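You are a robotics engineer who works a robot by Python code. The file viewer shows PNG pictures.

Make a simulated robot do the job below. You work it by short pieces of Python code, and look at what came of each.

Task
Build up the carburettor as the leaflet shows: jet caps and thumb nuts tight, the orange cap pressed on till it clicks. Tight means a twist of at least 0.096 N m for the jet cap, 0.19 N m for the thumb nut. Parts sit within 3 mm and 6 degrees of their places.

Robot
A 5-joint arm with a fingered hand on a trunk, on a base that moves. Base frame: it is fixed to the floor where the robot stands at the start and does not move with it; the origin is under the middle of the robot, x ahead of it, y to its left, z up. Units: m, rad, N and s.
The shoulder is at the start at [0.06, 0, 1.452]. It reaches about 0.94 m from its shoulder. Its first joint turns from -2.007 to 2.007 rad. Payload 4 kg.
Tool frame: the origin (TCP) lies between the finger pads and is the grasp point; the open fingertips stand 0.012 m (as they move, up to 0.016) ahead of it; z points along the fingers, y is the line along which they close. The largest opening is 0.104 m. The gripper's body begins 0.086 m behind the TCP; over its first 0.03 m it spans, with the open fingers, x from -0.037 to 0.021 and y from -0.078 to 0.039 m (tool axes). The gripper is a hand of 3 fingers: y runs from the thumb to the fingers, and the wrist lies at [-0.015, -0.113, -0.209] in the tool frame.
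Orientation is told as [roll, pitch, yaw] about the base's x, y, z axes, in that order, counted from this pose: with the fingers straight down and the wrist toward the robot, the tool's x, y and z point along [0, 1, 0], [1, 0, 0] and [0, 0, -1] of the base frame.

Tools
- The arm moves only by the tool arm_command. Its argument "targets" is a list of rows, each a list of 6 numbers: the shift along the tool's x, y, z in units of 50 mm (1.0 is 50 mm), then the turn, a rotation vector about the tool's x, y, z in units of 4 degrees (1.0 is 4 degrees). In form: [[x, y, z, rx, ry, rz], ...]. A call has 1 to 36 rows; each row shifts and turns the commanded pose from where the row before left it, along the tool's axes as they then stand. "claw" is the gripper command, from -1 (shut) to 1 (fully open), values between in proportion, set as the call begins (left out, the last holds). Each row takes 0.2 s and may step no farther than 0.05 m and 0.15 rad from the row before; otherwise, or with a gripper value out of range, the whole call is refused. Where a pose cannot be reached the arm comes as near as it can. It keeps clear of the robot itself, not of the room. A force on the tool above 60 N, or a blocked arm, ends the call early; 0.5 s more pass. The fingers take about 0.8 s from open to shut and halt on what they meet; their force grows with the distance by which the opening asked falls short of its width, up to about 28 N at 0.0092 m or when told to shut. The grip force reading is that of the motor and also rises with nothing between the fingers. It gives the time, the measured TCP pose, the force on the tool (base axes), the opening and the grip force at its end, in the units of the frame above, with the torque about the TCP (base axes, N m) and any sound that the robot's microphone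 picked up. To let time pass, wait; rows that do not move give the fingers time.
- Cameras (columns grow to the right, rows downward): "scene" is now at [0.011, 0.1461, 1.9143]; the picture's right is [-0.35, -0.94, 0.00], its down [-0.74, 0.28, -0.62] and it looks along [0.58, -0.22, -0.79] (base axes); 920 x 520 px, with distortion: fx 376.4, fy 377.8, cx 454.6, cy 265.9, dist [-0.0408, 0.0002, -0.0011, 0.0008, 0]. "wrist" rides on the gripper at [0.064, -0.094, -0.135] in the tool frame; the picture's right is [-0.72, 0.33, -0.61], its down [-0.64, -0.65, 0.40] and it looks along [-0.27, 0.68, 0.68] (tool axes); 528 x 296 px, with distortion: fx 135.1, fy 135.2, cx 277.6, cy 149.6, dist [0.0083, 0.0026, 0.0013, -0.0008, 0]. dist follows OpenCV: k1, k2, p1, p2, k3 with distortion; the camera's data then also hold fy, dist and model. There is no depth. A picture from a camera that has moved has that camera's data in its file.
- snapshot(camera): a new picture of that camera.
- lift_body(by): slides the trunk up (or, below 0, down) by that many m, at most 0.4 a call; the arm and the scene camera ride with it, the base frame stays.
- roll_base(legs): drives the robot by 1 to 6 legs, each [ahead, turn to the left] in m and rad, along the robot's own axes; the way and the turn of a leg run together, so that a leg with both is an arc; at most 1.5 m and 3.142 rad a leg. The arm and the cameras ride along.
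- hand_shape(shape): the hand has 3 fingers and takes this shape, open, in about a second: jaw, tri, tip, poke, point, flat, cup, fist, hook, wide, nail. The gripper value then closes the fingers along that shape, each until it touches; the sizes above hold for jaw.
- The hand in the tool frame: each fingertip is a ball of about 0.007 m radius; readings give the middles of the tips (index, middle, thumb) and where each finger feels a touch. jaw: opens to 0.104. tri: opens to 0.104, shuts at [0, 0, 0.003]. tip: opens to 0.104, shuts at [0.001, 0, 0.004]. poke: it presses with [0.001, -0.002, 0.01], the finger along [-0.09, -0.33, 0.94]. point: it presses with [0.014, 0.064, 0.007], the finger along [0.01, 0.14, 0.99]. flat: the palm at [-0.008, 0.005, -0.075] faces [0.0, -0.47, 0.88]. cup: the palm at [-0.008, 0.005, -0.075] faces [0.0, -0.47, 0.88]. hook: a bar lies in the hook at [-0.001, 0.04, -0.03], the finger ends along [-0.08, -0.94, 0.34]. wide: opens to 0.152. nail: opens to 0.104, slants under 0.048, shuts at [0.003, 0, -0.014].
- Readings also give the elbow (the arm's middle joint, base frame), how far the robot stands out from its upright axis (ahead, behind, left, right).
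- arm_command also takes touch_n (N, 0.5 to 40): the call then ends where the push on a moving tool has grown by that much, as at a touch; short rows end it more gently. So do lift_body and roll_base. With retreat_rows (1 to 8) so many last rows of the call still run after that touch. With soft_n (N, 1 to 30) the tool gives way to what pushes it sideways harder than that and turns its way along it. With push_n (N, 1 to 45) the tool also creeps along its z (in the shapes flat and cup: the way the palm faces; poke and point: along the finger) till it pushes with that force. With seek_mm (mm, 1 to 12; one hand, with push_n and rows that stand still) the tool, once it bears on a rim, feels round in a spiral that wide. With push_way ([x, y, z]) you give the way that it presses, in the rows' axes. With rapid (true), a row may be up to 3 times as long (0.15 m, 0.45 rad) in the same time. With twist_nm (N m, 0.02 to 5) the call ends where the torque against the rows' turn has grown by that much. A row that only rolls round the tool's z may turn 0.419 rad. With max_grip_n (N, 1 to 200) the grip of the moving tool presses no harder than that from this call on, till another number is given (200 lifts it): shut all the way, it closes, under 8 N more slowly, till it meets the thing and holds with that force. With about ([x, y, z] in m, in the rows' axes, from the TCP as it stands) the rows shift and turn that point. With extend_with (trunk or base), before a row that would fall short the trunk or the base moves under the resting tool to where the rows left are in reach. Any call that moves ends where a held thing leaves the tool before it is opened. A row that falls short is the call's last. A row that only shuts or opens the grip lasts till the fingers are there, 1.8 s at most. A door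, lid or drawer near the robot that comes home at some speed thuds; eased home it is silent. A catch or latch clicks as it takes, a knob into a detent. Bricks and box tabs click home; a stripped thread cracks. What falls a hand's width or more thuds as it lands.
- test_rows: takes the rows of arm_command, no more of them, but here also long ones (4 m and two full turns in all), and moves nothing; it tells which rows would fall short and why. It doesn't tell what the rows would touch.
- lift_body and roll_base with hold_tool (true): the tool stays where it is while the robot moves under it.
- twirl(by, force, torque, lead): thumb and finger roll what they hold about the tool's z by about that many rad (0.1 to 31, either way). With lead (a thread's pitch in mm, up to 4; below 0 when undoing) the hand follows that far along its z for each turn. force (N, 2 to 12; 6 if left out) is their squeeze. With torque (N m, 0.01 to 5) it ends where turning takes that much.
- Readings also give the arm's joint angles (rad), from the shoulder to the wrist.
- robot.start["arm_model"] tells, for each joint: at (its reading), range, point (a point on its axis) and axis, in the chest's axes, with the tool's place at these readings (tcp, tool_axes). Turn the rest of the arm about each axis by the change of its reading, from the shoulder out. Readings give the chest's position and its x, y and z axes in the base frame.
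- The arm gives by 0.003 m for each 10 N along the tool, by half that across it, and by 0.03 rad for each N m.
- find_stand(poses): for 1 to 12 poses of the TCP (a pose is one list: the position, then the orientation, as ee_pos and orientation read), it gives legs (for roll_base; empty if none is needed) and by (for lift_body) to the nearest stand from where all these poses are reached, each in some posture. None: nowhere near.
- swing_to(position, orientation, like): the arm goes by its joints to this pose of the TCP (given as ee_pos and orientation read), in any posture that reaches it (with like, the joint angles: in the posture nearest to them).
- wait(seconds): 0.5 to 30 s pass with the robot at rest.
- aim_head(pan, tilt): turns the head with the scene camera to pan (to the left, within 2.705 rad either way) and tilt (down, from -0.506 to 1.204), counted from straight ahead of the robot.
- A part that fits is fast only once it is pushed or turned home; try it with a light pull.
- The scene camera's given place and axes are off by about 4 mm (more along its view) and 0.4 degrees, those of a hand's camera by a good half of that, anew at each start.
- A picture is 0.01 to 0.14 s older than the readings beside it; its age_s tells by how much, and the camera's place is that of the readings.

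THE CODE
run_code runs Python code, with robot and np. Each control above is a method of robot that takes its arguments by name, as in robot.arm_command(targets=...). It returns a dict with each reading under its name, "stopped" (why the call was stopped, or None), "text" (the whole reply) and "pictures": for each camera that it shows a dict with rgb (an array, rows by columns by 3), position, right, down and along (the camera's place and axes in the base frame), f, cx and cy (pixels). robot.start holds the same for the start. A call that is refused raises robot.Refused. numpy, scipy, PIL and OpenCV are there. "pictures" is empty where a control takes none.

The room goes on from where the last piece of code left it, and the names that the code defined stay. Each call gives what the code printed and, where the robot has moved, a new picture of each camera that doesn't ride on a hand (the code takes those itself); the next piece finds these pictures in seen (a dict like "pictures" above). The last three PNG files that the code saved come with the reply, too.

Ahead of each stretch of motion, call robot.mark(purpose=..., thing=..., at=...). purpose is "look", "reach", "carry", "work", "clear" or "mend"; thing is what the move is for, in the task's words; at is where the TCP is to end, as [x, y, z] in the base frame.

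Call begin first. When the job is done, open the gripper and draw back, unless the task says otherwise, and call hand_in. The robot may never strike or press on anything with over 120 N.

Request:
begin()

```text
The code runs in /workdir/runs/start0.
time: 0.0
ee_pos: [0.1763, -0.2503, 1.0188]
orientation: [0.003, 0.001, -1.198]
force: [0.5, 0.2, 0.6]
wrist_torque: [0.0, 0.01, 0.01]
gripper_width: 0.104
grip_force: 0.0
shape: jaw
fingertips: [[0.0059, 0.0576, 0.0024], [-0.011, 0.0583, 0.0032], [0.0004, -0.0581, 0.0021]]
joint angles: [1.192, 1.192, 0.0, 2.545, 0.0, -1.241, 0.007]
elbow: [0.1807, -0.3054, 1.5424]
trunk travel left (down, up): [-0.965, 0.025]
robot x, y, heading: [-0.0019, 0.0014, 0.004]
stands out: [0.286, 0.286, 0.326, 0.387]
chest position: [0.0, -0.0015, 1.4527]
chest axes: [[1.0, 0.0, 0.0], [0.0, 1.0, 0.0], [0.0, 0.0, 1.0]]
head pan, tilt: [-0.36, 0.908]
at 0 s; pictures: scene
```

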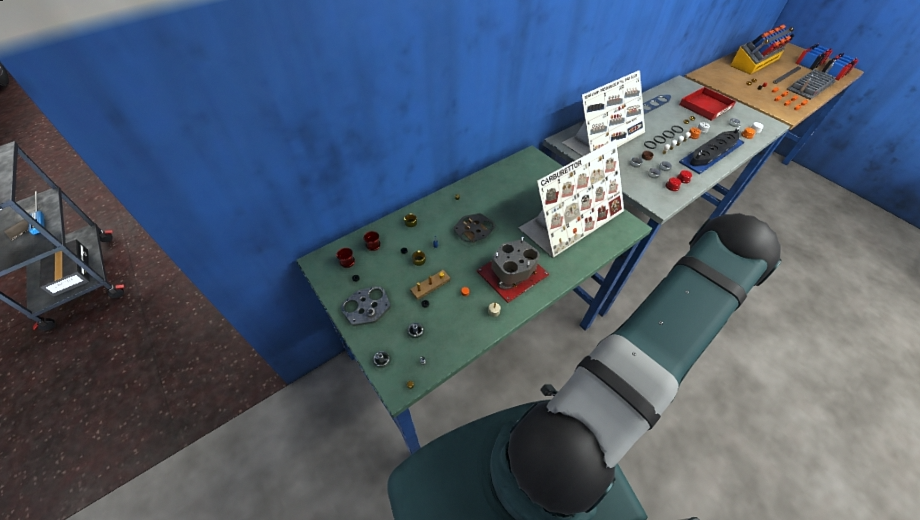

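```python
import numpy as np, cv2, json
from PIL import Image
s=robot.start
for k,v in s.items():
    if k not in('pictures','text'): print(k,v)
p=s['pictures']['scene']
print({k:v for k,v in p.items() if k!='rgb'})
print(s['pictures'].keys())
def crop(p,x0,y0,x1,y1,sc,name):
    im=p['rgb'] if isinstance(p,dict) else p
    c=cv2.resize(np.ascontiguousarray(im[y0:y1,x0:x1]),None,fx=sc,fy=sc,interpolation=cv2.INTER_CUBIC)
    Image.fromarray(c).save(name)
crop(p,290,130,670,420,4,'a.png')
crop(p,520,130,640,260,8,'b.png')
```

```text
stopped None
time 0.0
ee_pos [0.1763, -0.2503, 1.0188]
orientation [0.003, 0.001, -1.198]
force [0.5, 0.2, 0.6]
wrist_torque [0.0, 0.01, 0.01]
gripper_width 0.104
grip_force 0.0
shape jaw
fingertips [[0.0059, 0.0576, 0.0024], [-0.011, 0.0583, 0.0032], [0.0004, -0.0581, 0.0021]]
joint angles [1.192, 1.192, 0.0, 2.545, 0.0, -1.241, 0.007]
elbow [0.1807, -0.3054, 1.5424]
trunk travel left (down, up) [-0.965, 0.025]
robot x, y, heading [-0.0019, 0.0014, 0.004]
stands out [0.286, 0.286, 0.326, 0.387]
chest position [0.0, -0.0015, 1.4527]
chest axes [[1.0, 0.0, 0.0], [0.0, 1.0, 0.0], [0.0, 0.0, 1.0]]
head pan, tilt [-0.36, 0.908]
arm_model {'at': [1.19258, 1.19223, 0.0, 2.54504, 0.0, -1.24145, 0.00628], 'range': [[-1.95477, 1.95477], [-0.31416, 2.70526], [0.0, 0.0], [0.03491, 2.56563], [0.0, 0.0], [-2.00713, 2.00713], [-3.00197, 3.00197]], 'point': [[0.06, 0.0, -0.1], [0.06, 0.0, 0.0], [0.0949, -0.0879, 0.0377], [0.1815, -0.3059, 0.0907], [0.1695, -0.2754, -0.0242], [0.1195, -0.1497, -0.2238], [0.135, -0.1888, -0.2797]], 'axis': [[0.0, 0.0, -1.0], [0.9293, 0.3693, 0.0], [0.0, 0.0, 0.0], [0.9293, 0.3693, 0.0], [0.0, 0.0, 0.0], [0.9293, 0.3693, 0.0], [0.2222, -0.5593, -0.7986]], 'slides': [False, False, False, False, False, False, False], 'tcp': [0.1756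, -0.2495, -0.4329], 'tool_axes': [[0.9311, 0.3647, 0.0037], [0.3647, -0.9311, 0.0], [0.0035, 0.0014, -1.0]]}
{'position': array([0.011 , 0.1461, 1.9143]), 'right': array([-0.3519, -0.936 ,  0.    ]), 'down': array([-0.7377,  0.2773, -0.6155]), 'along': array([ 0.5762, -0.2166, -0.7881]), 'f': 376.4, 'cx': 454.6, 'cy': 265.9, 'fy': 377.8, 'dist': array([-0.0408,  0.0002, -0.0011,  0.0008,  0.    ]), 'model': 'radial', 'age_s': 0.038}
dict_keys(['scene', 'wrist'])
at 0 s; pictures: a.png, b.png
```

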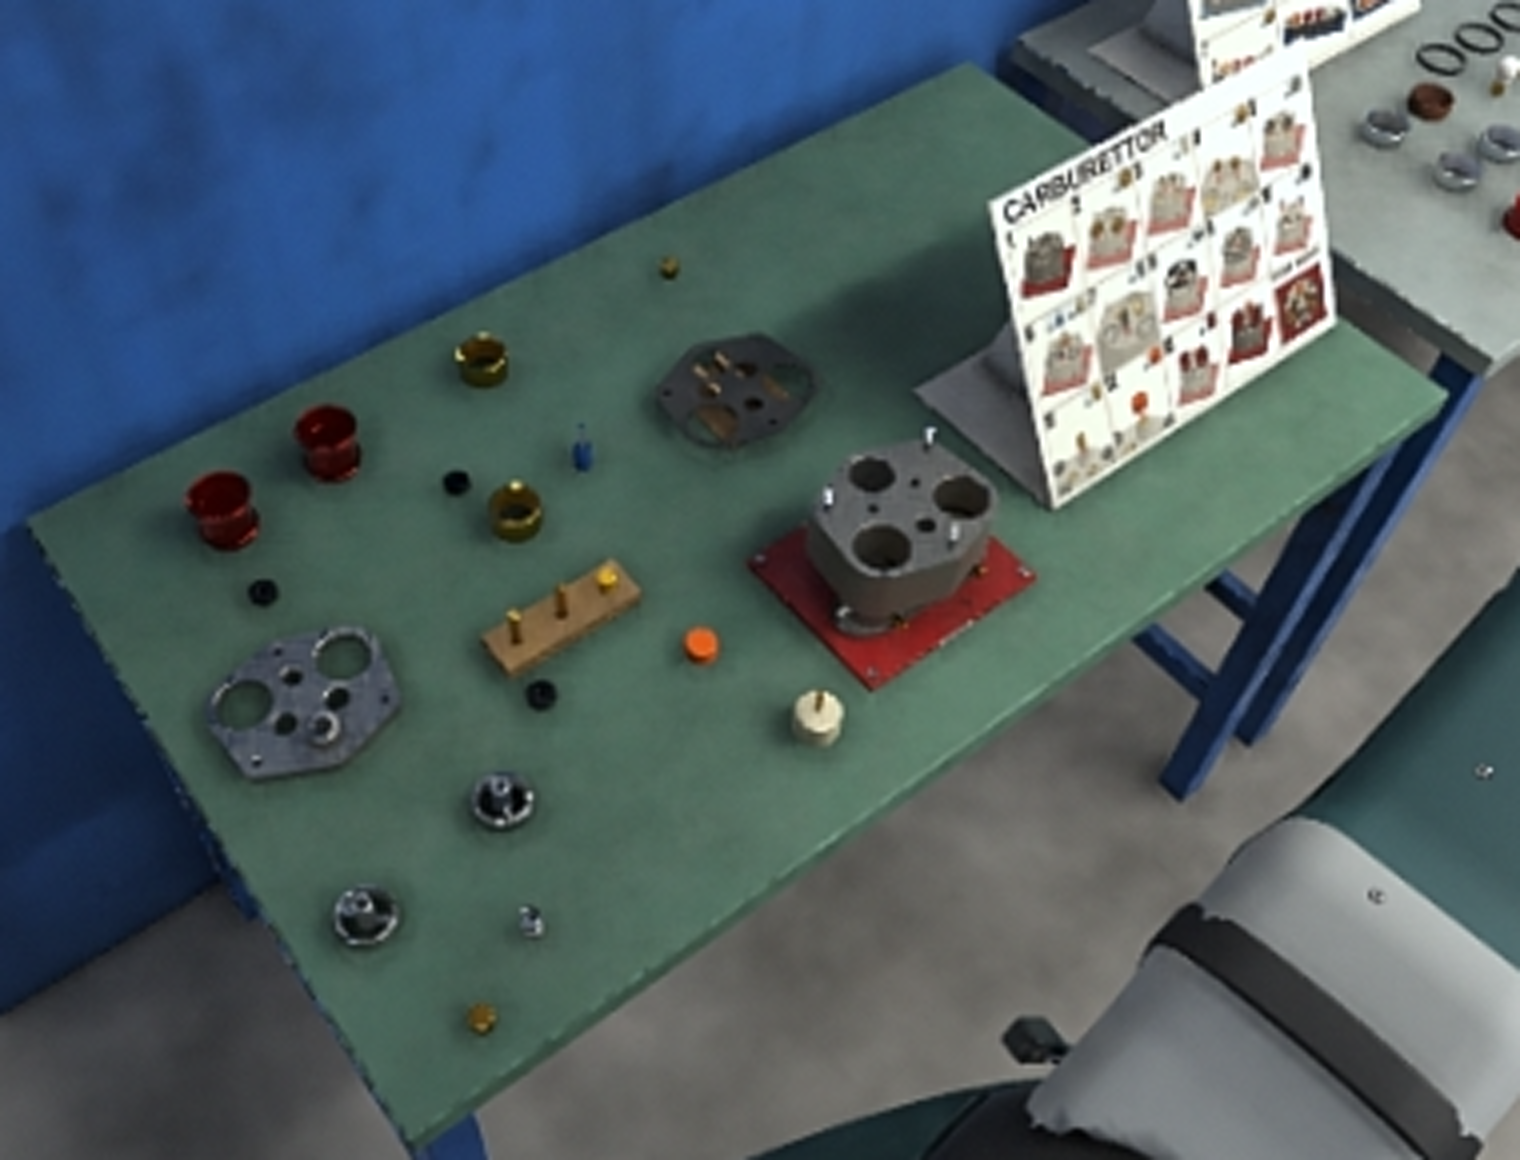

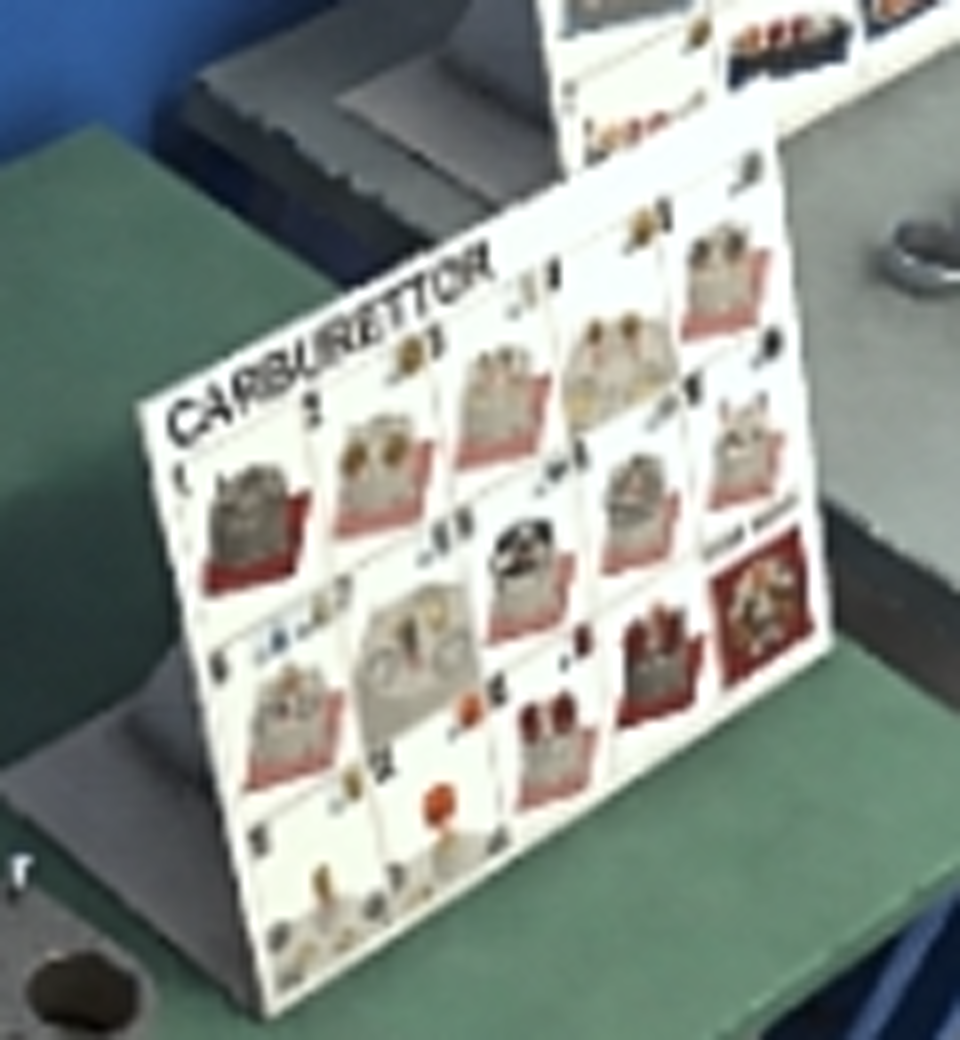

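```python
from scipy.spatial.transform import Rotation as Rot
np.set_printoptions(precision=4,suppress=True,linewidth=160)
def Kof(p): return np.array([[p['f'],0,p['cx']],[0,p['fy'],p['cy']],[0,0,1.]])
def Rof(p):
    R=np.array([p['right'],p['down'],p['along']],float).T
    u,_,vt=np.linalg.svd(R); return u@vt
def ray(p,uv):
    n=cv2.undistortPoints(np.array(uv,float).reshape(-1,1,2),Kof(p),np.array(p['dist'],float)).reshape(-1,2)
    d=np.c_[n,np.ones(len(n))]@Rof(p).T
    return d/np.linalg.norm(d,axis=1)[:,None]
def onz(p,uv,z):
    d=ray(p,uv); o=np.array(p['position'])
    r=o+d*((z-o[2])/d[:,2])[:,None]
    return r[0] if np.ndim(uv)==1 else r
def proj(p,X):
    X=np.array(X,float); one=X.ndim==1
    c=(X.reshape(-1,3)-p['position'])@Rof(p)
    uv,_=cv2.projectPoints(c,np.zeros(3),np.zeros(3),Kof(p),np.array(p['dist'],float))
    uv=uv.reshape(-1,2); return uv[0] if one else uv
p0=s['pictures']['scene']
print('foot',onz(p0,[585,329],0))
for z in (0.7,0.75,0.8,0.85,0.9):
    print(z,onz(p0,[[297,260],[532,146],[651,229],[394,415],[514,280],[553,257],[623,210]],z))
Image.fromarray(s['pictures']['wrist']['rgb']).resize((1056,592)).save('w.png')
print({k:v for k,v in s['pictures']['wrist'].items() if k!='rgb'})
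print([m for m in dir(robot) if not m.startswith('_')])
```

```text
foot [ 0.7185 -0.9189 -0.    ]
0.7 [[ 1.1593  0.4179  0.7   ]
 [ 1.5263 -0.8762  0.7   ]
 [ 0.7842 -1.0846  0.7   ]
 [ 0.41    0.2002  0.7   ]
 [ 0.7491 -0.384   0.7   ]
 [ 0.7979 -0.5891  0.7   ]
 [ 0.9305 -1.0395  0.7   ]]
0.75 [[ 1.112   0.4067  0.75  ]
 [ 1.4639 -0.8341  0.75  ]
 [ 0.7524 -1.0339  0.75  ]
 [ 0.3936  0.198   0.75  ]
 [ 0.7187 -0.3621  0.75  ]
 [ 0.7655 -0.5588  0.75  ]
 [ 0.8927 -0.9906  0.75  ]]
0.8 [[ 1.0647  0.3955  0.8   ]
 [ 1.4015 -0.792   0.8   ]
 [ 0.7205 -0.9832  0.8   ]
 [ 0.3772  0.1957  0.8   ]
 [ 0.6883 -0.3403  0.8   ]
 [ 0.7331 -0.5285  0.8   ]
 [ 0.8548 -0.9418  0.8   ]]
0.85 [[ 1.0174  0.3843  0.85  ]
 [ 1.3392 -0.7499  0.85  ]
 [ 0.6887 -0.9326  0.85  ]
 [ 0.3607  0.1935  0.85  ]
 [ 0.6579 -0.3185  0.85  ]
 [ 0.7007 -0.4982  0.85  ]
 [ 0.8169 -0.893   0.85  ]]
0.9 [[ 0.9701  0.3731  0.9   ]
 [ 1.2768 -0.7078  0.9   ]
 [ 0.6569 -0.8819  0.9   ]
 [ 0.3443  0.1913  0.9   ]
 [ 0.6275 -0.2967  0.9   ]
 [ 0.6683 -0.468   0.9   ]
 [ 0.7791 -0.8442  0.9   ]]
{'position': array([ 0.2001, -0.138 ,  1.1553]), 'right': array([-0.5534, -0.5658,  0.6112]), 'down': array([-0.8329,  0.3749, -0.407 ]), 'along': array([ 0.0011, -0.7344, -0.6787]), 'f': 135.1, 'cx': 277.6, 'cy': 149.6, 'fy': 135.2, 'dist': array([ 0.0083,  0.0026,  0.0013, -0.0008,  0.    ]), 'model': 'radial', 'age_s': 0.041}
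['Refused', 'start']
at 0 s; pictures: w.png
```

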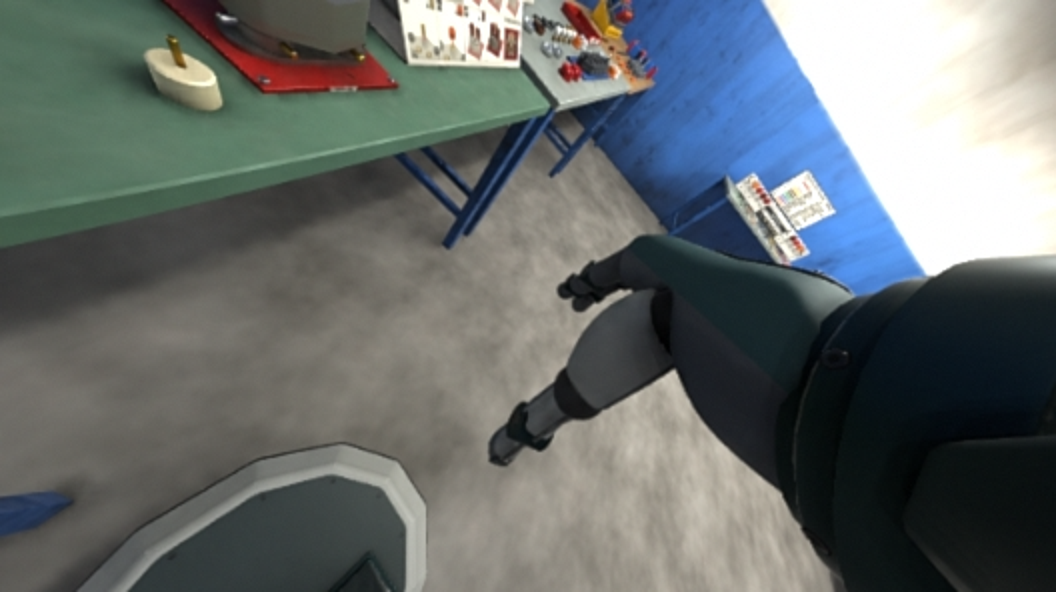

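```python
def tri(obs):
    A=np.zeros((3,3));b=np.zeros(3)
    for p,uv in obs:
        d=ray(p,uv)[0];M=np.eye(3)-np.outer(d,d);A+=M;b+=M@np.array(p['position'])
    X=np.linalg.solve(A,b)
    return X,[np.round(proj(p,X)-uv,1) for p,uv in obs]
w0=s['pictures']['wrist']
print(tri([(p0,[508,302]),(w0,[132,46])]))
print(tri([(p0,[549,274]),(w0,[199,43])]))
print(tri([(p0,[651,229]),(w0,[276,54])]))
print(tri([(p0,[494.8,303.5]),(w0,[86,19])]))
print(tri([(p0,[553,257]),(w0,[204,32])]))
print(tri([(p0,[623.5,210]),(w0,[260,34])]))
```

```text
(array([ 0.601 , -0.2746,  0.8181]), [array([ 0.7, -0.3]), array([-1.4,  0.1])])
(array([ 0.6521, -0.4622,  0.8243]), [array([ 0.6, -0. ]), array([-0.7, -0.2])])
(array([ 0.7005, -0.9618,  0.8237]), [array([1.3, 0.7]), array([-0.7, -0.8])])
(array([ 0.5838, -0.2133,  0.8699]), [array([ 1. , -0.6]), array([-3.1,  0.2])])
(array([ 0.7184, -0.5183,  0.8211]), [array([0.7, 0. ]), array([-0.8, -0.3])])
(array([ 0.8316, -0.9226,  0.825 ]), [array([1.1, 0.4]), array([-0.7, -0.6])])
at 0 s; pictures: none, as the robot has not moved
```

```python
import time
ZT=0.815
c=onz(p0,[[297,260],[532,146],[651,229],[394,415]],ZT);print(c)
O=c[3][:2]; U=(c[2]-c[3])[:2]; print(np.linalg.norm(U)); U/=np.linalg.norm(U); V=np.array([-U[1],U[0]])
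print(O,U,V,np.arctan2(V[1],V[0]))
def uv(X): 
    d=np.array(X)[...,:2]-O; return np.stack([d@U,d@V],-1)
def xy(u,v): return O+u*U+v*V
px=dict(trump1=(346,260),trump2=(372,243),vent1=(411,221),vent2=(419,259),cap1=(457,197.5),cap2=(410.5,385),nut1=(404,251),nut2=(355.7,278),nut3=(425.5,304),
 plunger=(436,245),gasket=(474,228),cover=(366,305),aux1=(415.5,331),aux2=(381.5,360),pj=(423,361),flt=(494.5,312),orange=(465.5,292),block=(430.5,286),plate=(514,280),lfl=(553,257),lfr=(623.5,210))
for k,v in px.items():
    X=onz(p0,v,ZT+0.008);print(k,X,uv(X))
```

```text
[[ 1.0505  0.3922  0.815 ]
 [ 1.3828 -0.7794  0.815 ]
 [ 0.711  -0.968   0.815 ]
 [ 0.3722  0.1951  0.815 ]]
1.2114177865760376
[0.3722 0.1951] [ 0.2796 -0.9601] [0.9601 0.2796] 0.2834093817396773
trump1 [0.9777 0.2165 0.823 ] [0.1487 0.5873]
trump2 [1.0262 0.1061 0.823 ] [0.2683 0.603 ]
vent1 [ 1.0868 -0.0692  0.823 ] [0.4535 0.6122]
vent2 [ 0.8861 -0.0409  0.823 ] [0.3702 0.4274]
cap1 [ 1.1523 -0.2939  0.823 ] [0.6876 0.6122]
cap2 [0.4368 0.1258 0.823 ] [0.0846 0.0427]
nut1 [0.9434 0.001  0.823 ] [0.3461 0.4941]
nut2 [0.8825 0.199  0.823 ] [0.1389 0.491 ]
nut3 [ 0.6899 -0.003   0.823 ] [0.279  0.2496]
plunger [ 0.9291 -0.1226  0.823 ] [0.4607 0.4458]
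gasket [ 0.9606 -0.2936  0.823 ] [0.6337 0.4283]
cover [0.7572 0.1888 0.823 ] [0.1137 0.3679]
aux1 [0.6032 0.0592 0.823 ] [0.195  0.1838]
aux2 [0.5439 0.1874 0.823 ] [0.0554 0.1627]
pj [0.496  0.0679 0.823 ] [0.1567 0.0833]
flt [ 0.5782 -0.2104  0.823 ] [0.4469 0.0843]
orange [ 0.6876 -0.1489  0.823 ] [0.4184 0.2066]
block [ 0.7547 -0.0425  0.823 ] [0.3351 0.3008]
plate [ 0.6743 -0.3303  0.823 ] [0.5888 0.1431]
lfl [ 0.7182 -0.5146  0.823 ] [0.7781 0.1337]
lfr [ 0.8366 -0.9214  0.823 ] [1.2018 0.1337]
at 0 s; pictures: none, as the robot has not moved
```

```python
def show(r,keys=('stopped','time','ee_pos','orientation','force','wrist_torque','gripper_width','grip_force')):
    print(' | '.join(f"{k}={r.get(k)}" for k in keys))
T=xy(0.95,-0.35); h=np.arctan2(T[1],T[0]); d=np.linalg.norm(T); print(T,h,d)
robot.mark(purpose='look',thing='leaflet',at=[0.17,-1.07,0.65])
r=robot.roll_base(legs=[[0,float(h)],[float(d),0]]); print(r['text'])
r=robot.aim_head(pan=float(0.283-h),tilt=0.75); print(r['text'])
```

```text
[ 0.3018 -0.8149] -1.2160696956362995 0.8690163485980048
time: 7.5
ee_pos: [0.1284, -1.0767, 1.0187]
orientation: [0.002, 0.001, -2.422]
force: [0.5, -0.6, 0.5]
wrist_torque: [0.0, 0.01, 0.02]
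gripper_width: 0.104
grip_force: 0.0
shape: jaw
fingertips: [[0.0059, 0.0576, 0.0024], [-0.011, 0.0583, 0.0032], [0.0004, -0.0581, 0.0021]]
joint angles: [1.194, 1.192, 0.0, 2.545, 0.0, -1.241, 0.005]
elbow: [0.0764, -1.0989, 1.5432]
trunk travel left (down, up): [-0.965, 0.025]
robot x, y, heading: [0.3033, -0.8248, -1.226]
stands out: [0.286, 0.286, 0.326, 0.388]
chest position: [0.3036, -0.8253, 1.4528]
chest axes: [[0.3396, -0.9406, -0.0011], [0.9406, 0.3396, 0.0], [0.0004, -0.0011, 1.0]]
head pan, tilt: [-0.36, 0.908]
time: 9.8
ee_pos: [0.1272, -1.0757, 1.0199]
orientation: [0.004, 0.001, -2.422]
force: [0.1, -0.7, 0.0]
wrist_torque: [-0.03, 0.01, -0.04]
gripper_width: 0.104
grip_force: 0.1
shape: jaw
fingertips: [[0.0059, 0.0576, 0.0024], [-0.011, 0.0583, 0.0032], [0.0004, -0.0581, 0.0021]]
joint angles: [1.194, 1.192, 0.0, 2.545, 0.0, -1.241, 0.005]
elbow: [0.0764, -1.0989, 1.5432]
trunk travel left (down, up): [-0.965, 0.025]
robot x, y, heading: [0.3031, -0.8243, -1.226]
stands out: [0.286, 0.286, 0.326, 0.388]
chest position: [0.3041, -0.8242, 1.4524]
chest axes: [[0.34, -0.9404, 0.0], [0.9404, 0.34, 0.0], [0.0, 0.0, 1.0]]
head pan, tilt: [1.497, 0.75]
at 10 s; pictures: scene
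```

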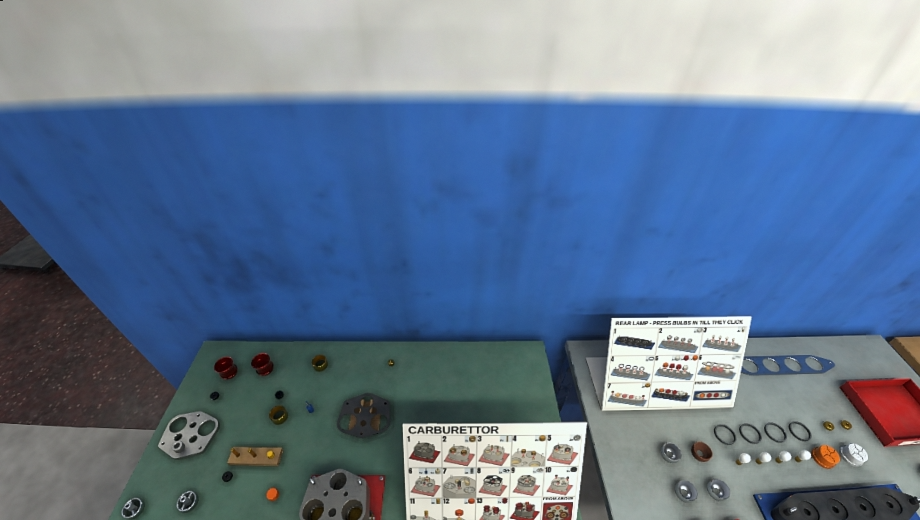

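```python
p1=seen['scene']; print({k:v for k,v in p1.items() if k!='rgb'}, uv(p1['position']))
r=robot.lift_body(by=-0.4); show(r)
r=robot.lift_body(by=-0.2); print(r['text'])
r=robot.snapshot(camera='scene'); p2=r['pictures']['scene']; print({k:v for k,v in p2.items() if k!='rgb'}, uv(p2['position']))
```

```text
{'position': array([ 0.526 , -0.6868,  1.9269]), 'right': array([ 0.2699, -0.9629,  0.    ]), 'down': array([-0.6565, -0.184 , -0.7315]), 'along': array([ 0.7044,  0.1974, -0.6818]), 'f': 376.4, 'cx': 454.6, 'cy': 265.9, 'fy': 377.8, 'dist': array([-0.0408,  0.0002, -0.0011,  0.0008,  0.    ]), 'model': 'radial', 'age_s': 0.033} [ 0.8897 -0.099 ]
stopped=None | time=15.4 | ee_pos=[0.1279, -1.0753, 0.62] | orientation=[0.004, -0.001, -2.423] | force=[-0.7, 0.5, 0.1] | wrist_torque=[0.02, 0.01, 0.01] | gripper_width=0.104 | grip_force=0.0
time: 18.4
ee_pos: [0.1278, -1.0755, 0.4196]
orientation: [0.004, -0.001, -2.423]
force: [-0.2, -0.5, 0.0]
wrist_torque: [-0.02, -0.01, -0.01]
gripper_width: 0.104
grip_force: 0.3
shape: jaw
fingertips: [[0.0059, 0.0576, 0.0024], [-0.011, 0.0583, 0.0032], [0.0004, -0.0581, 0.0021]]
joint angles: [1.192, 1.197, 0.0, 2.541, 0.0, -1.243, 0.005]
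elbow: [0.0767, -1.1006, 0.9437]
trunk travel left (down, up): [-0.365, 0.625]
robot x, y, heading: [0.3031, -0.8243, -1.226]
stands out: [0.286, 0.286, 0.326, 0.388]
chest position: [0.3037, -0.8244, 0.8551]
chest axes: [[0.34, -0.9404, 0.0], [0.9404, 0.34, 0.0], [0.0, 0.0, 1.0]]
head pan, tilt: [1.497, 0.75]
{'position': array([ 0.526 , -0.6868,  1.3288]), 'right': array([ 0.2699, -0.9629,  0.    ]), 'down': array([-0.6565, -0.184 , -0.7315]), 'along': array([ 0.7044,  0.1975, -0.6818]), 'f': 376.4, 'cx': 454.6, 'cy': 265.9, 'fy': 377.8, 'dist': array([-0.0408,  0.0002, -0.0011,  0.0008,  0.    ]), 'model': 'radial', 'age_s': 0.047} [ 0.8897 -0.099 ]
at 18 s; pictures: scene
```

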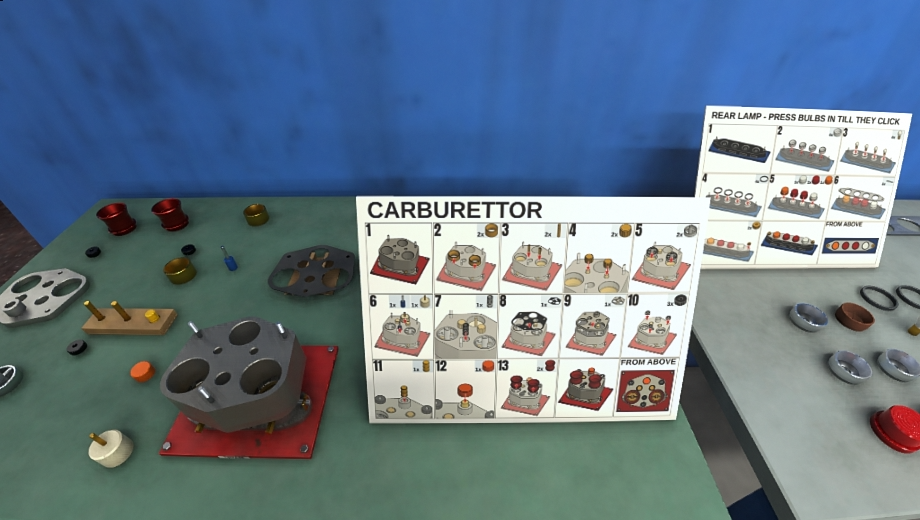

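```python
def crop(p,x0,y0,x1,y1,sc,name,gam=1.0):
    im=p['rgb'] if isinstance(p,dict) else p
    c=cv2.resize(np.ascontiguousarray(im[max(0,y0):y1,max(0,x0):x1]),None,fx=sc,fy=sc,interpolation=cv2.INTER_LANCZOS4)
    if gam!=1: c=(255*(c/255.)**gam).astype(np.uint8)
    Image.fromarray(c).save(name)
crop(p2,360,218,570,362,7,'a.png')
crop(p2,495,218,705,425,6,'b.png')
crop(p2,0,190,370,480,4,'c.png',0.8)
```

```text
at 18 s; pictures: a.png, b.png, c.png
```

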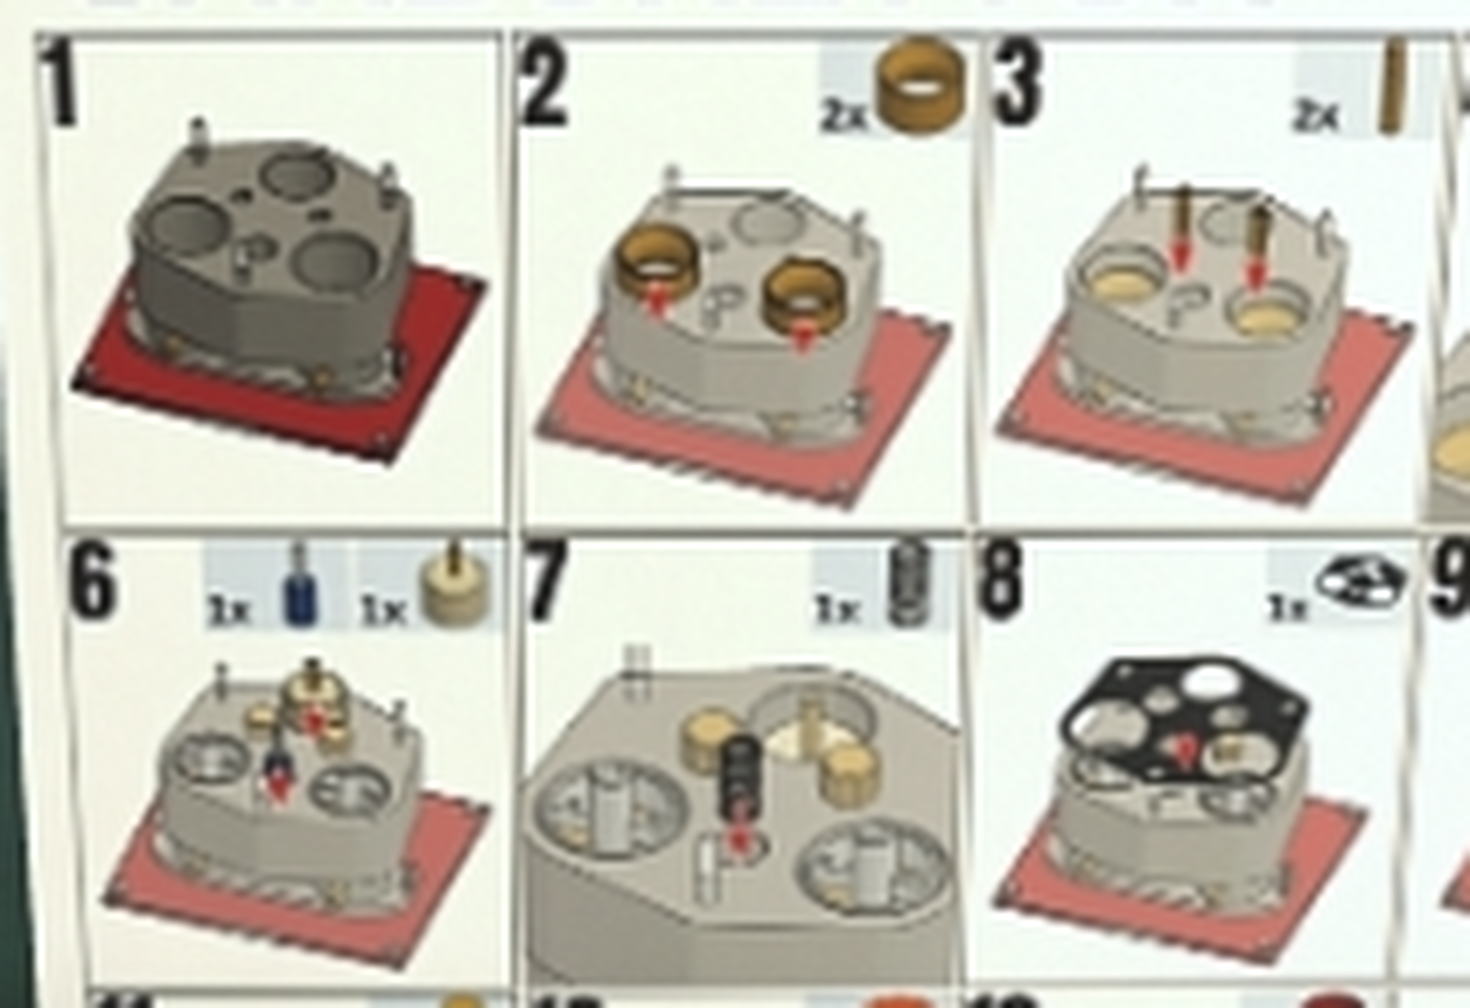

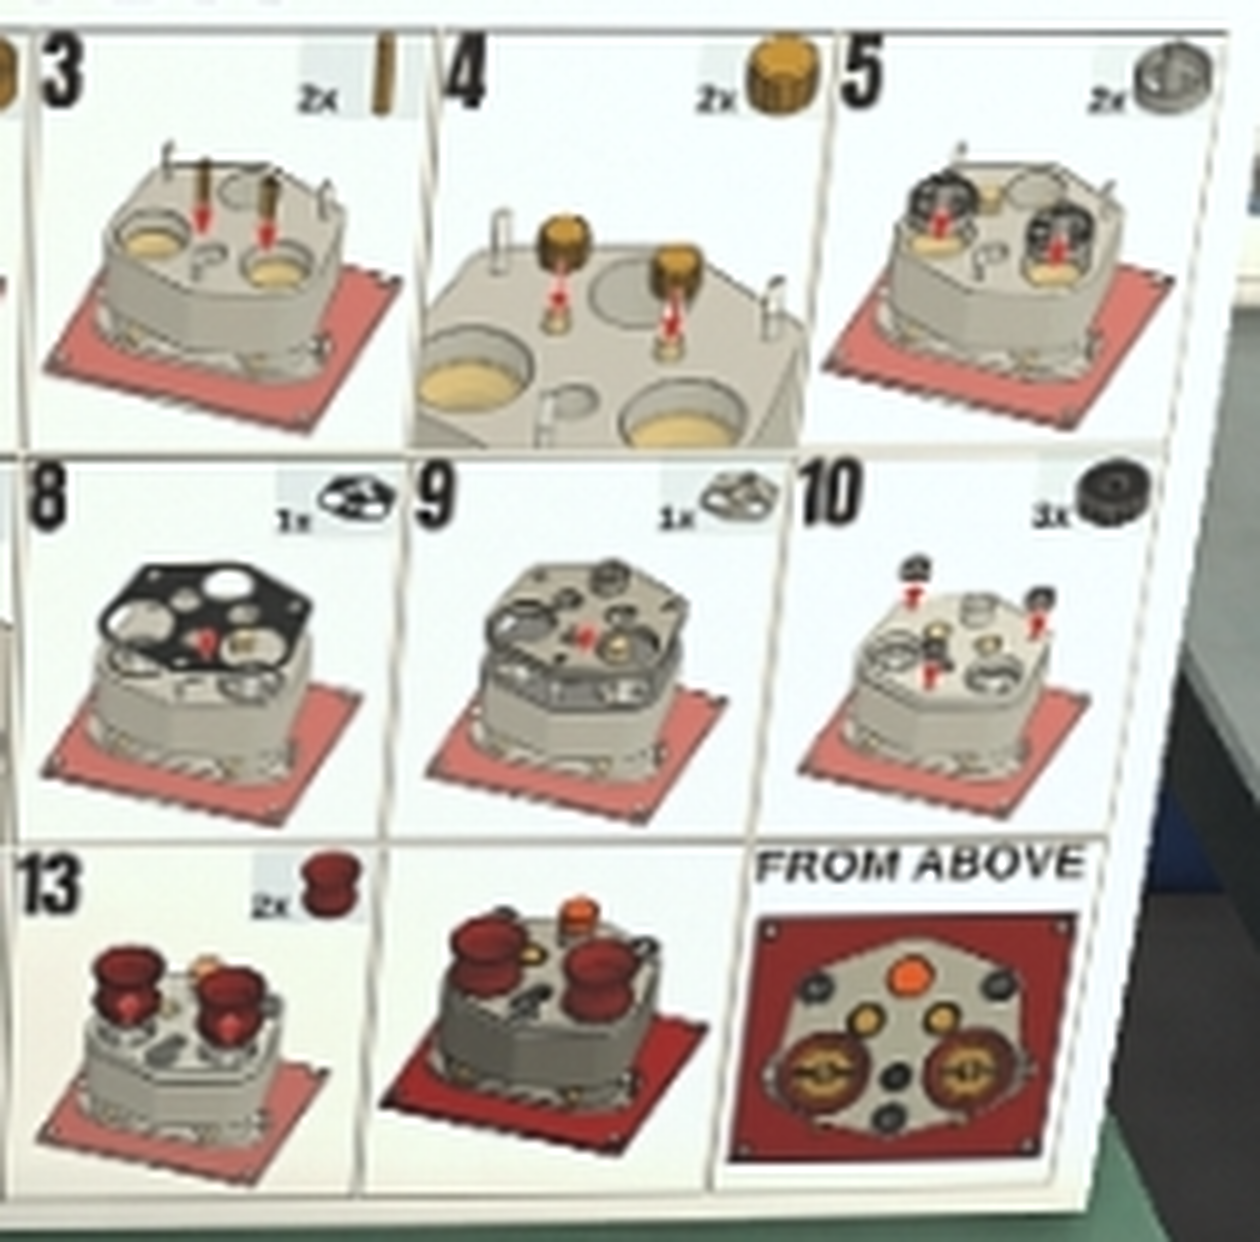

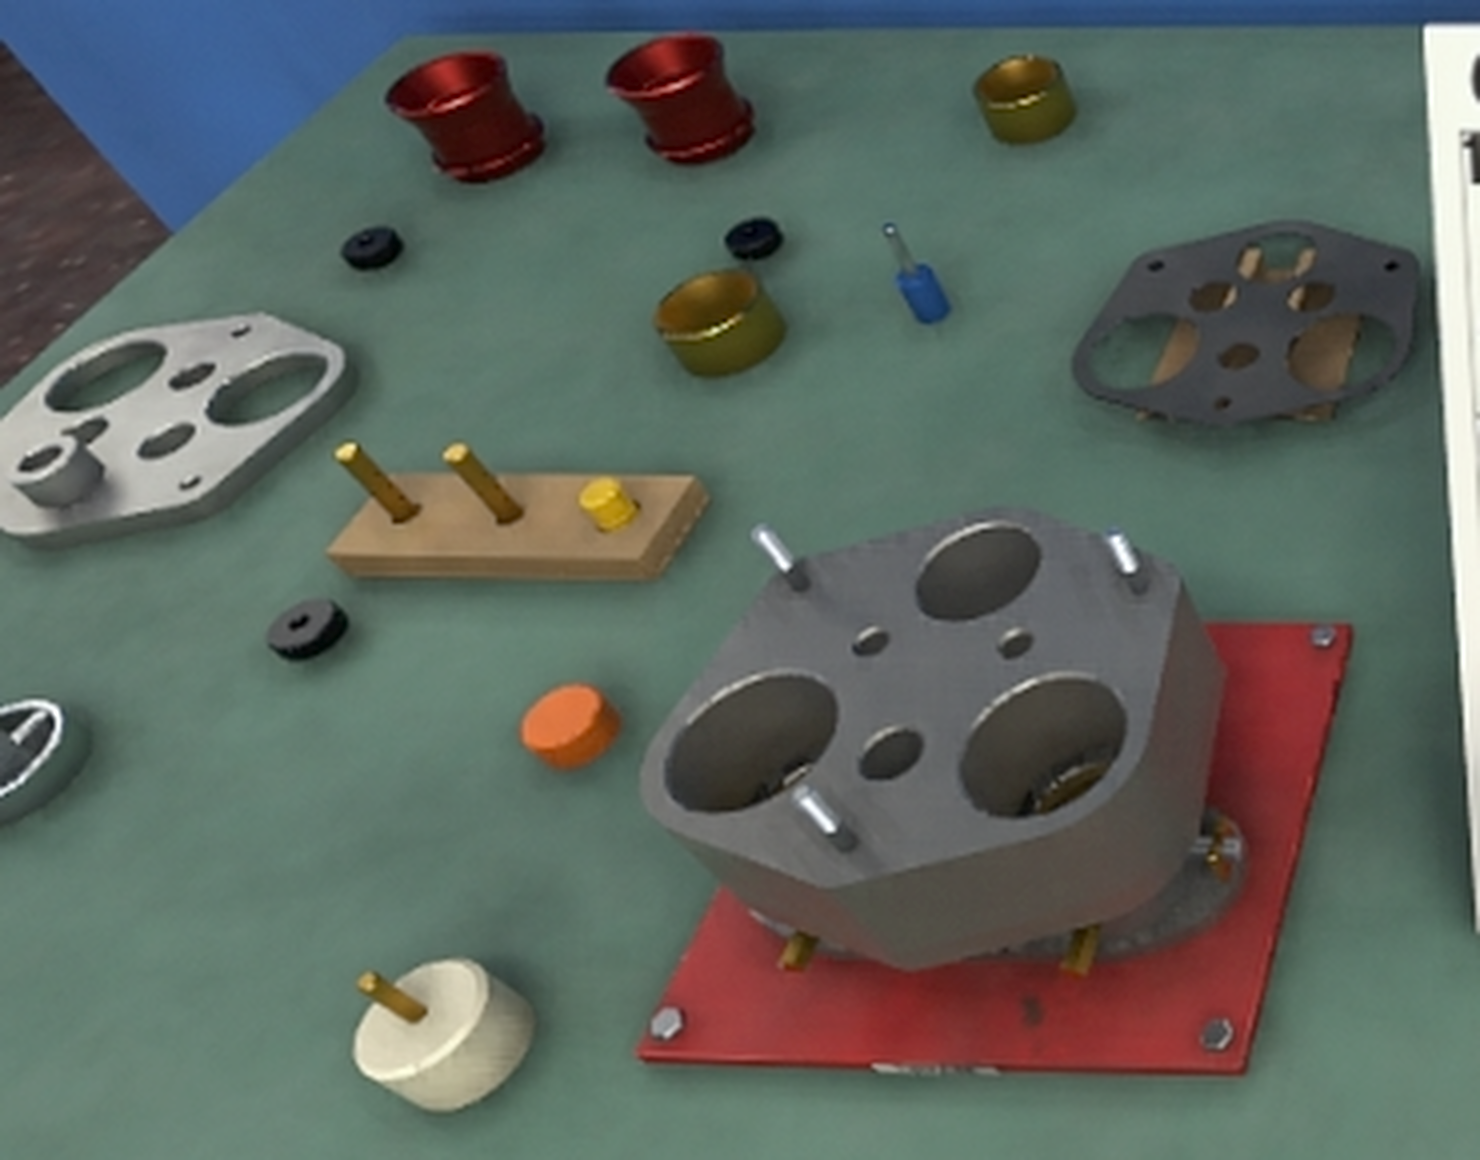

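```python
crop(p2,366,355,505,424,10,'a.png')
crop(p2,610,355,682,420,16,'b.png')
crop(p2,432,292,502,362,16,'c.png')
```

```text
at 18 s; pictures: a.png, b.png, c.png
```

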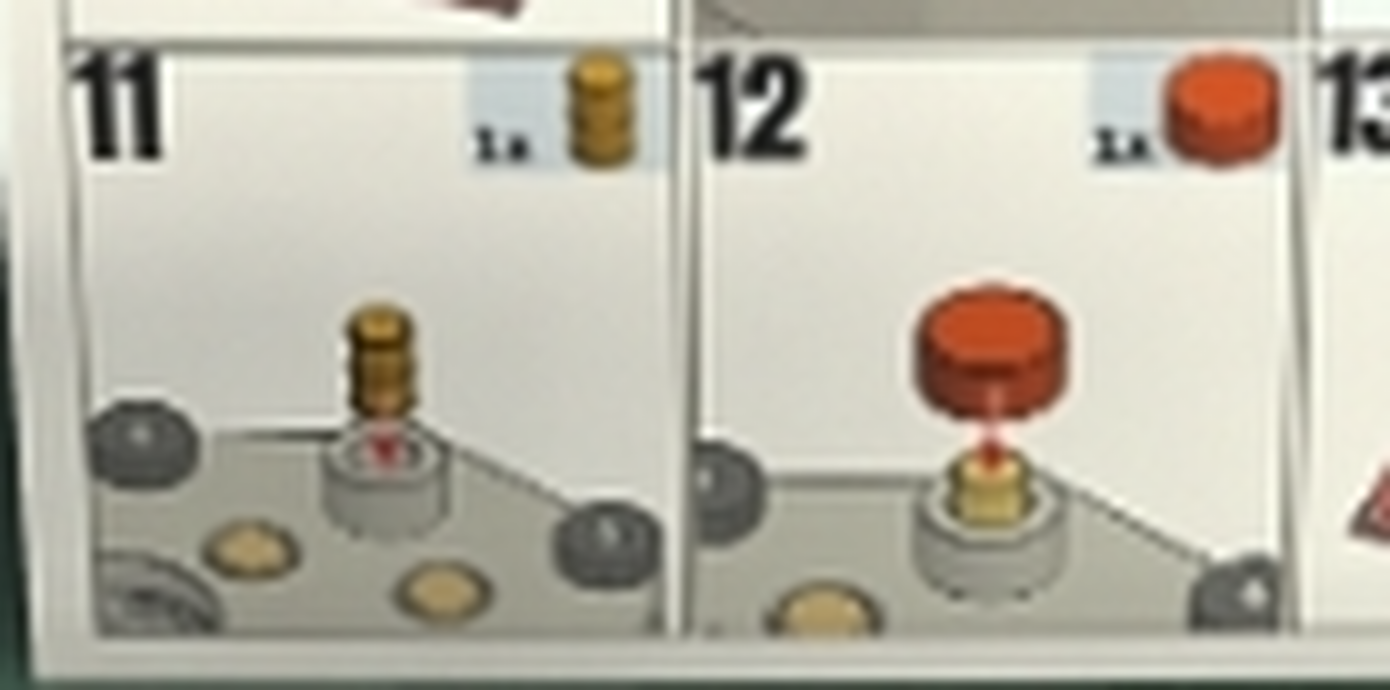

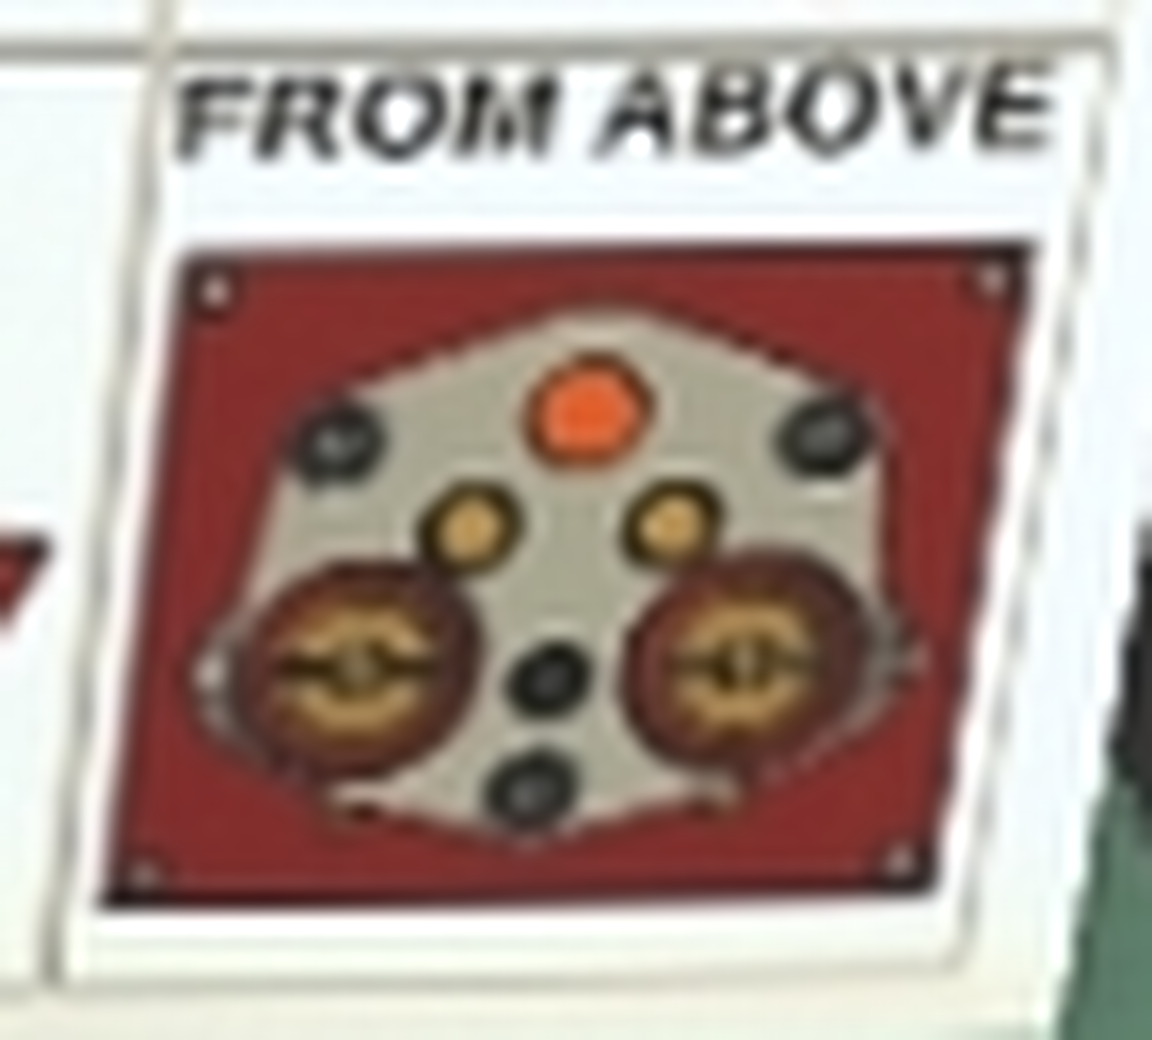

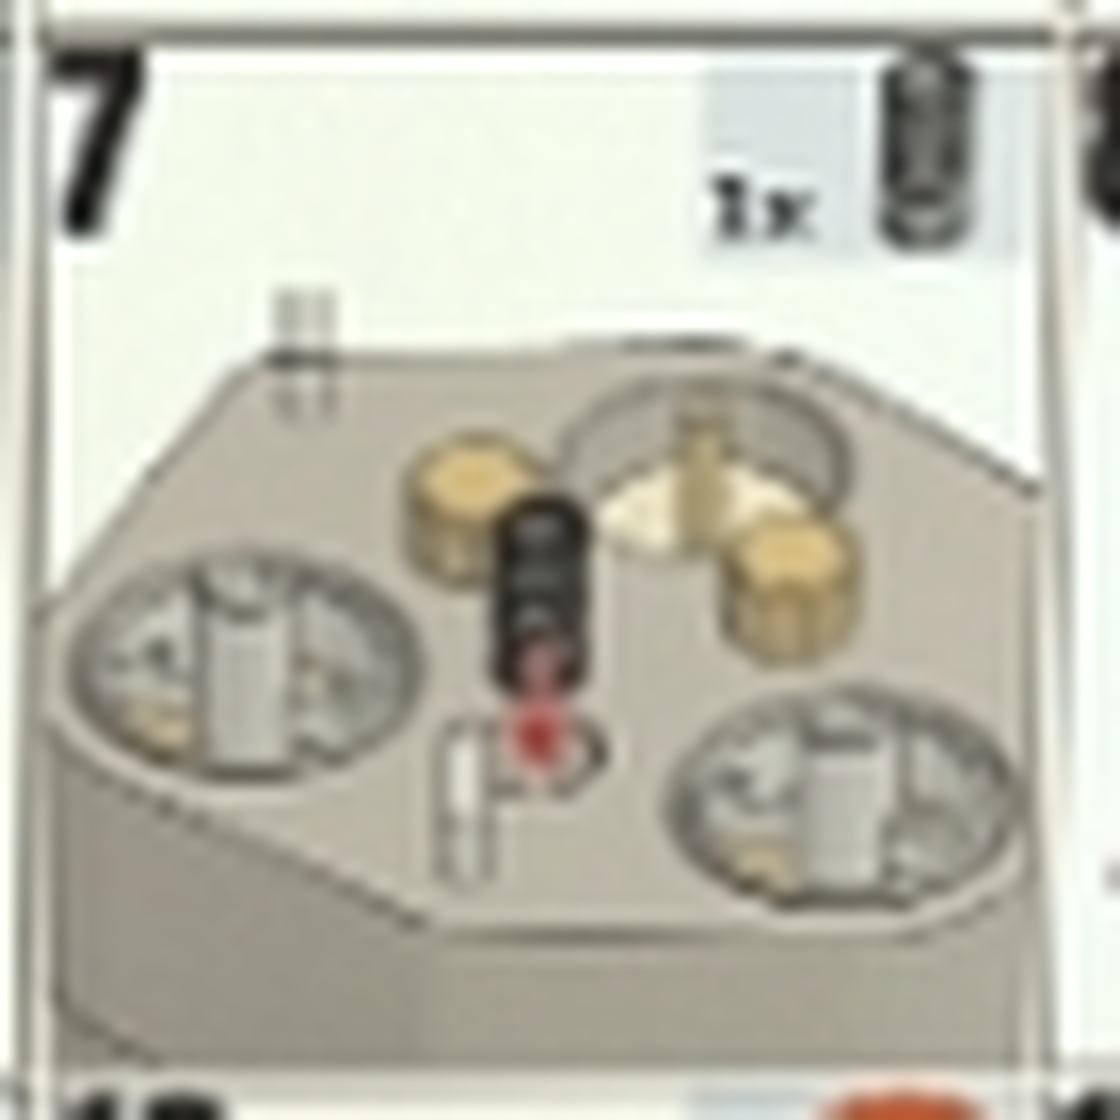

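```python
robot.mark(purpose='look',thing='carburettor body and parts',at=[0.0,-0.72,0.42])
r=robot.roll_base(legs=[[-0.38,0]]); show(r)
r=robot.aim_head(pan=1.62,tilt=1.0); print(r['robot x, y, heading'],r['chest position'])
p3=robot.snapshot(camera='scene')['pictures']['scene']; print(p3['position'],uv(p3['position']))
w3=robot.snapshot(camera='wrist')['pictures']['wrist']
Image.fromarray(w3['rgb']).resize((1056,592)).save('w.png')
```

```text
stopped=None | time=20.9 | ee_pos=[0.0004, -0.7176, 0.4188] | orientation=[0.004, -0.001, -2.423] | force=[0.8, -0.5, 0.5] | wrist_torque=[0.02, 0.03, -0.01] | gripper_width=0.104 | grip_force=0.0
[0.1759, -0.4688, -1.221] [0.1742, -0.4681, 0.8542]
[ 0.3814 -0.3258  1.3095] [ 0.5026 -0.1368]
at 22 s; pictures: scene, w.png
```

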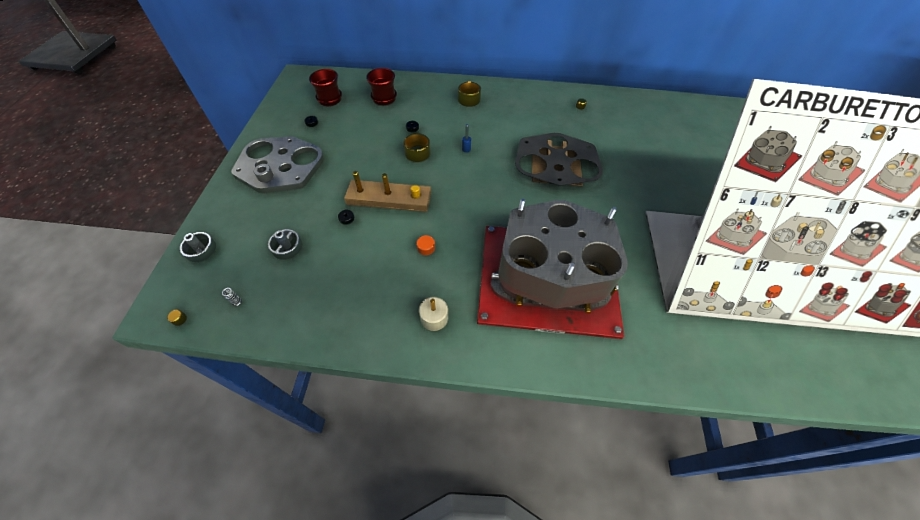

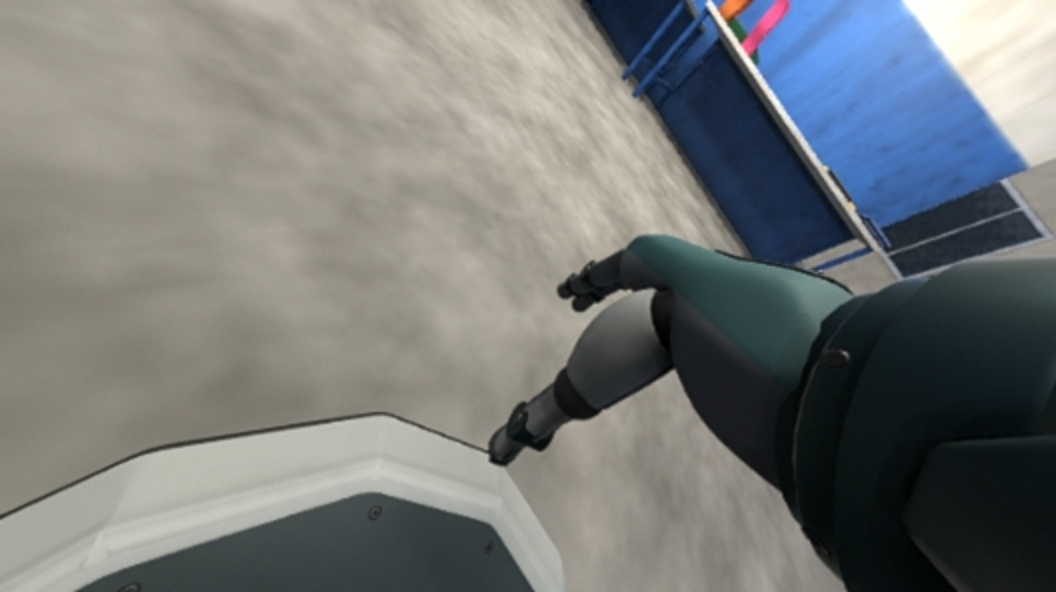

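```python
crop(p3,470,190,640,345,8,'a.png',0.8)
crop(p3,150,125,340,335,6,'b.png',0.8)
crop(p3,295,60,615,260,5,'c.png',0.75)
```

```text
at 22 s; pictures: a.png, b.png, c.png
```

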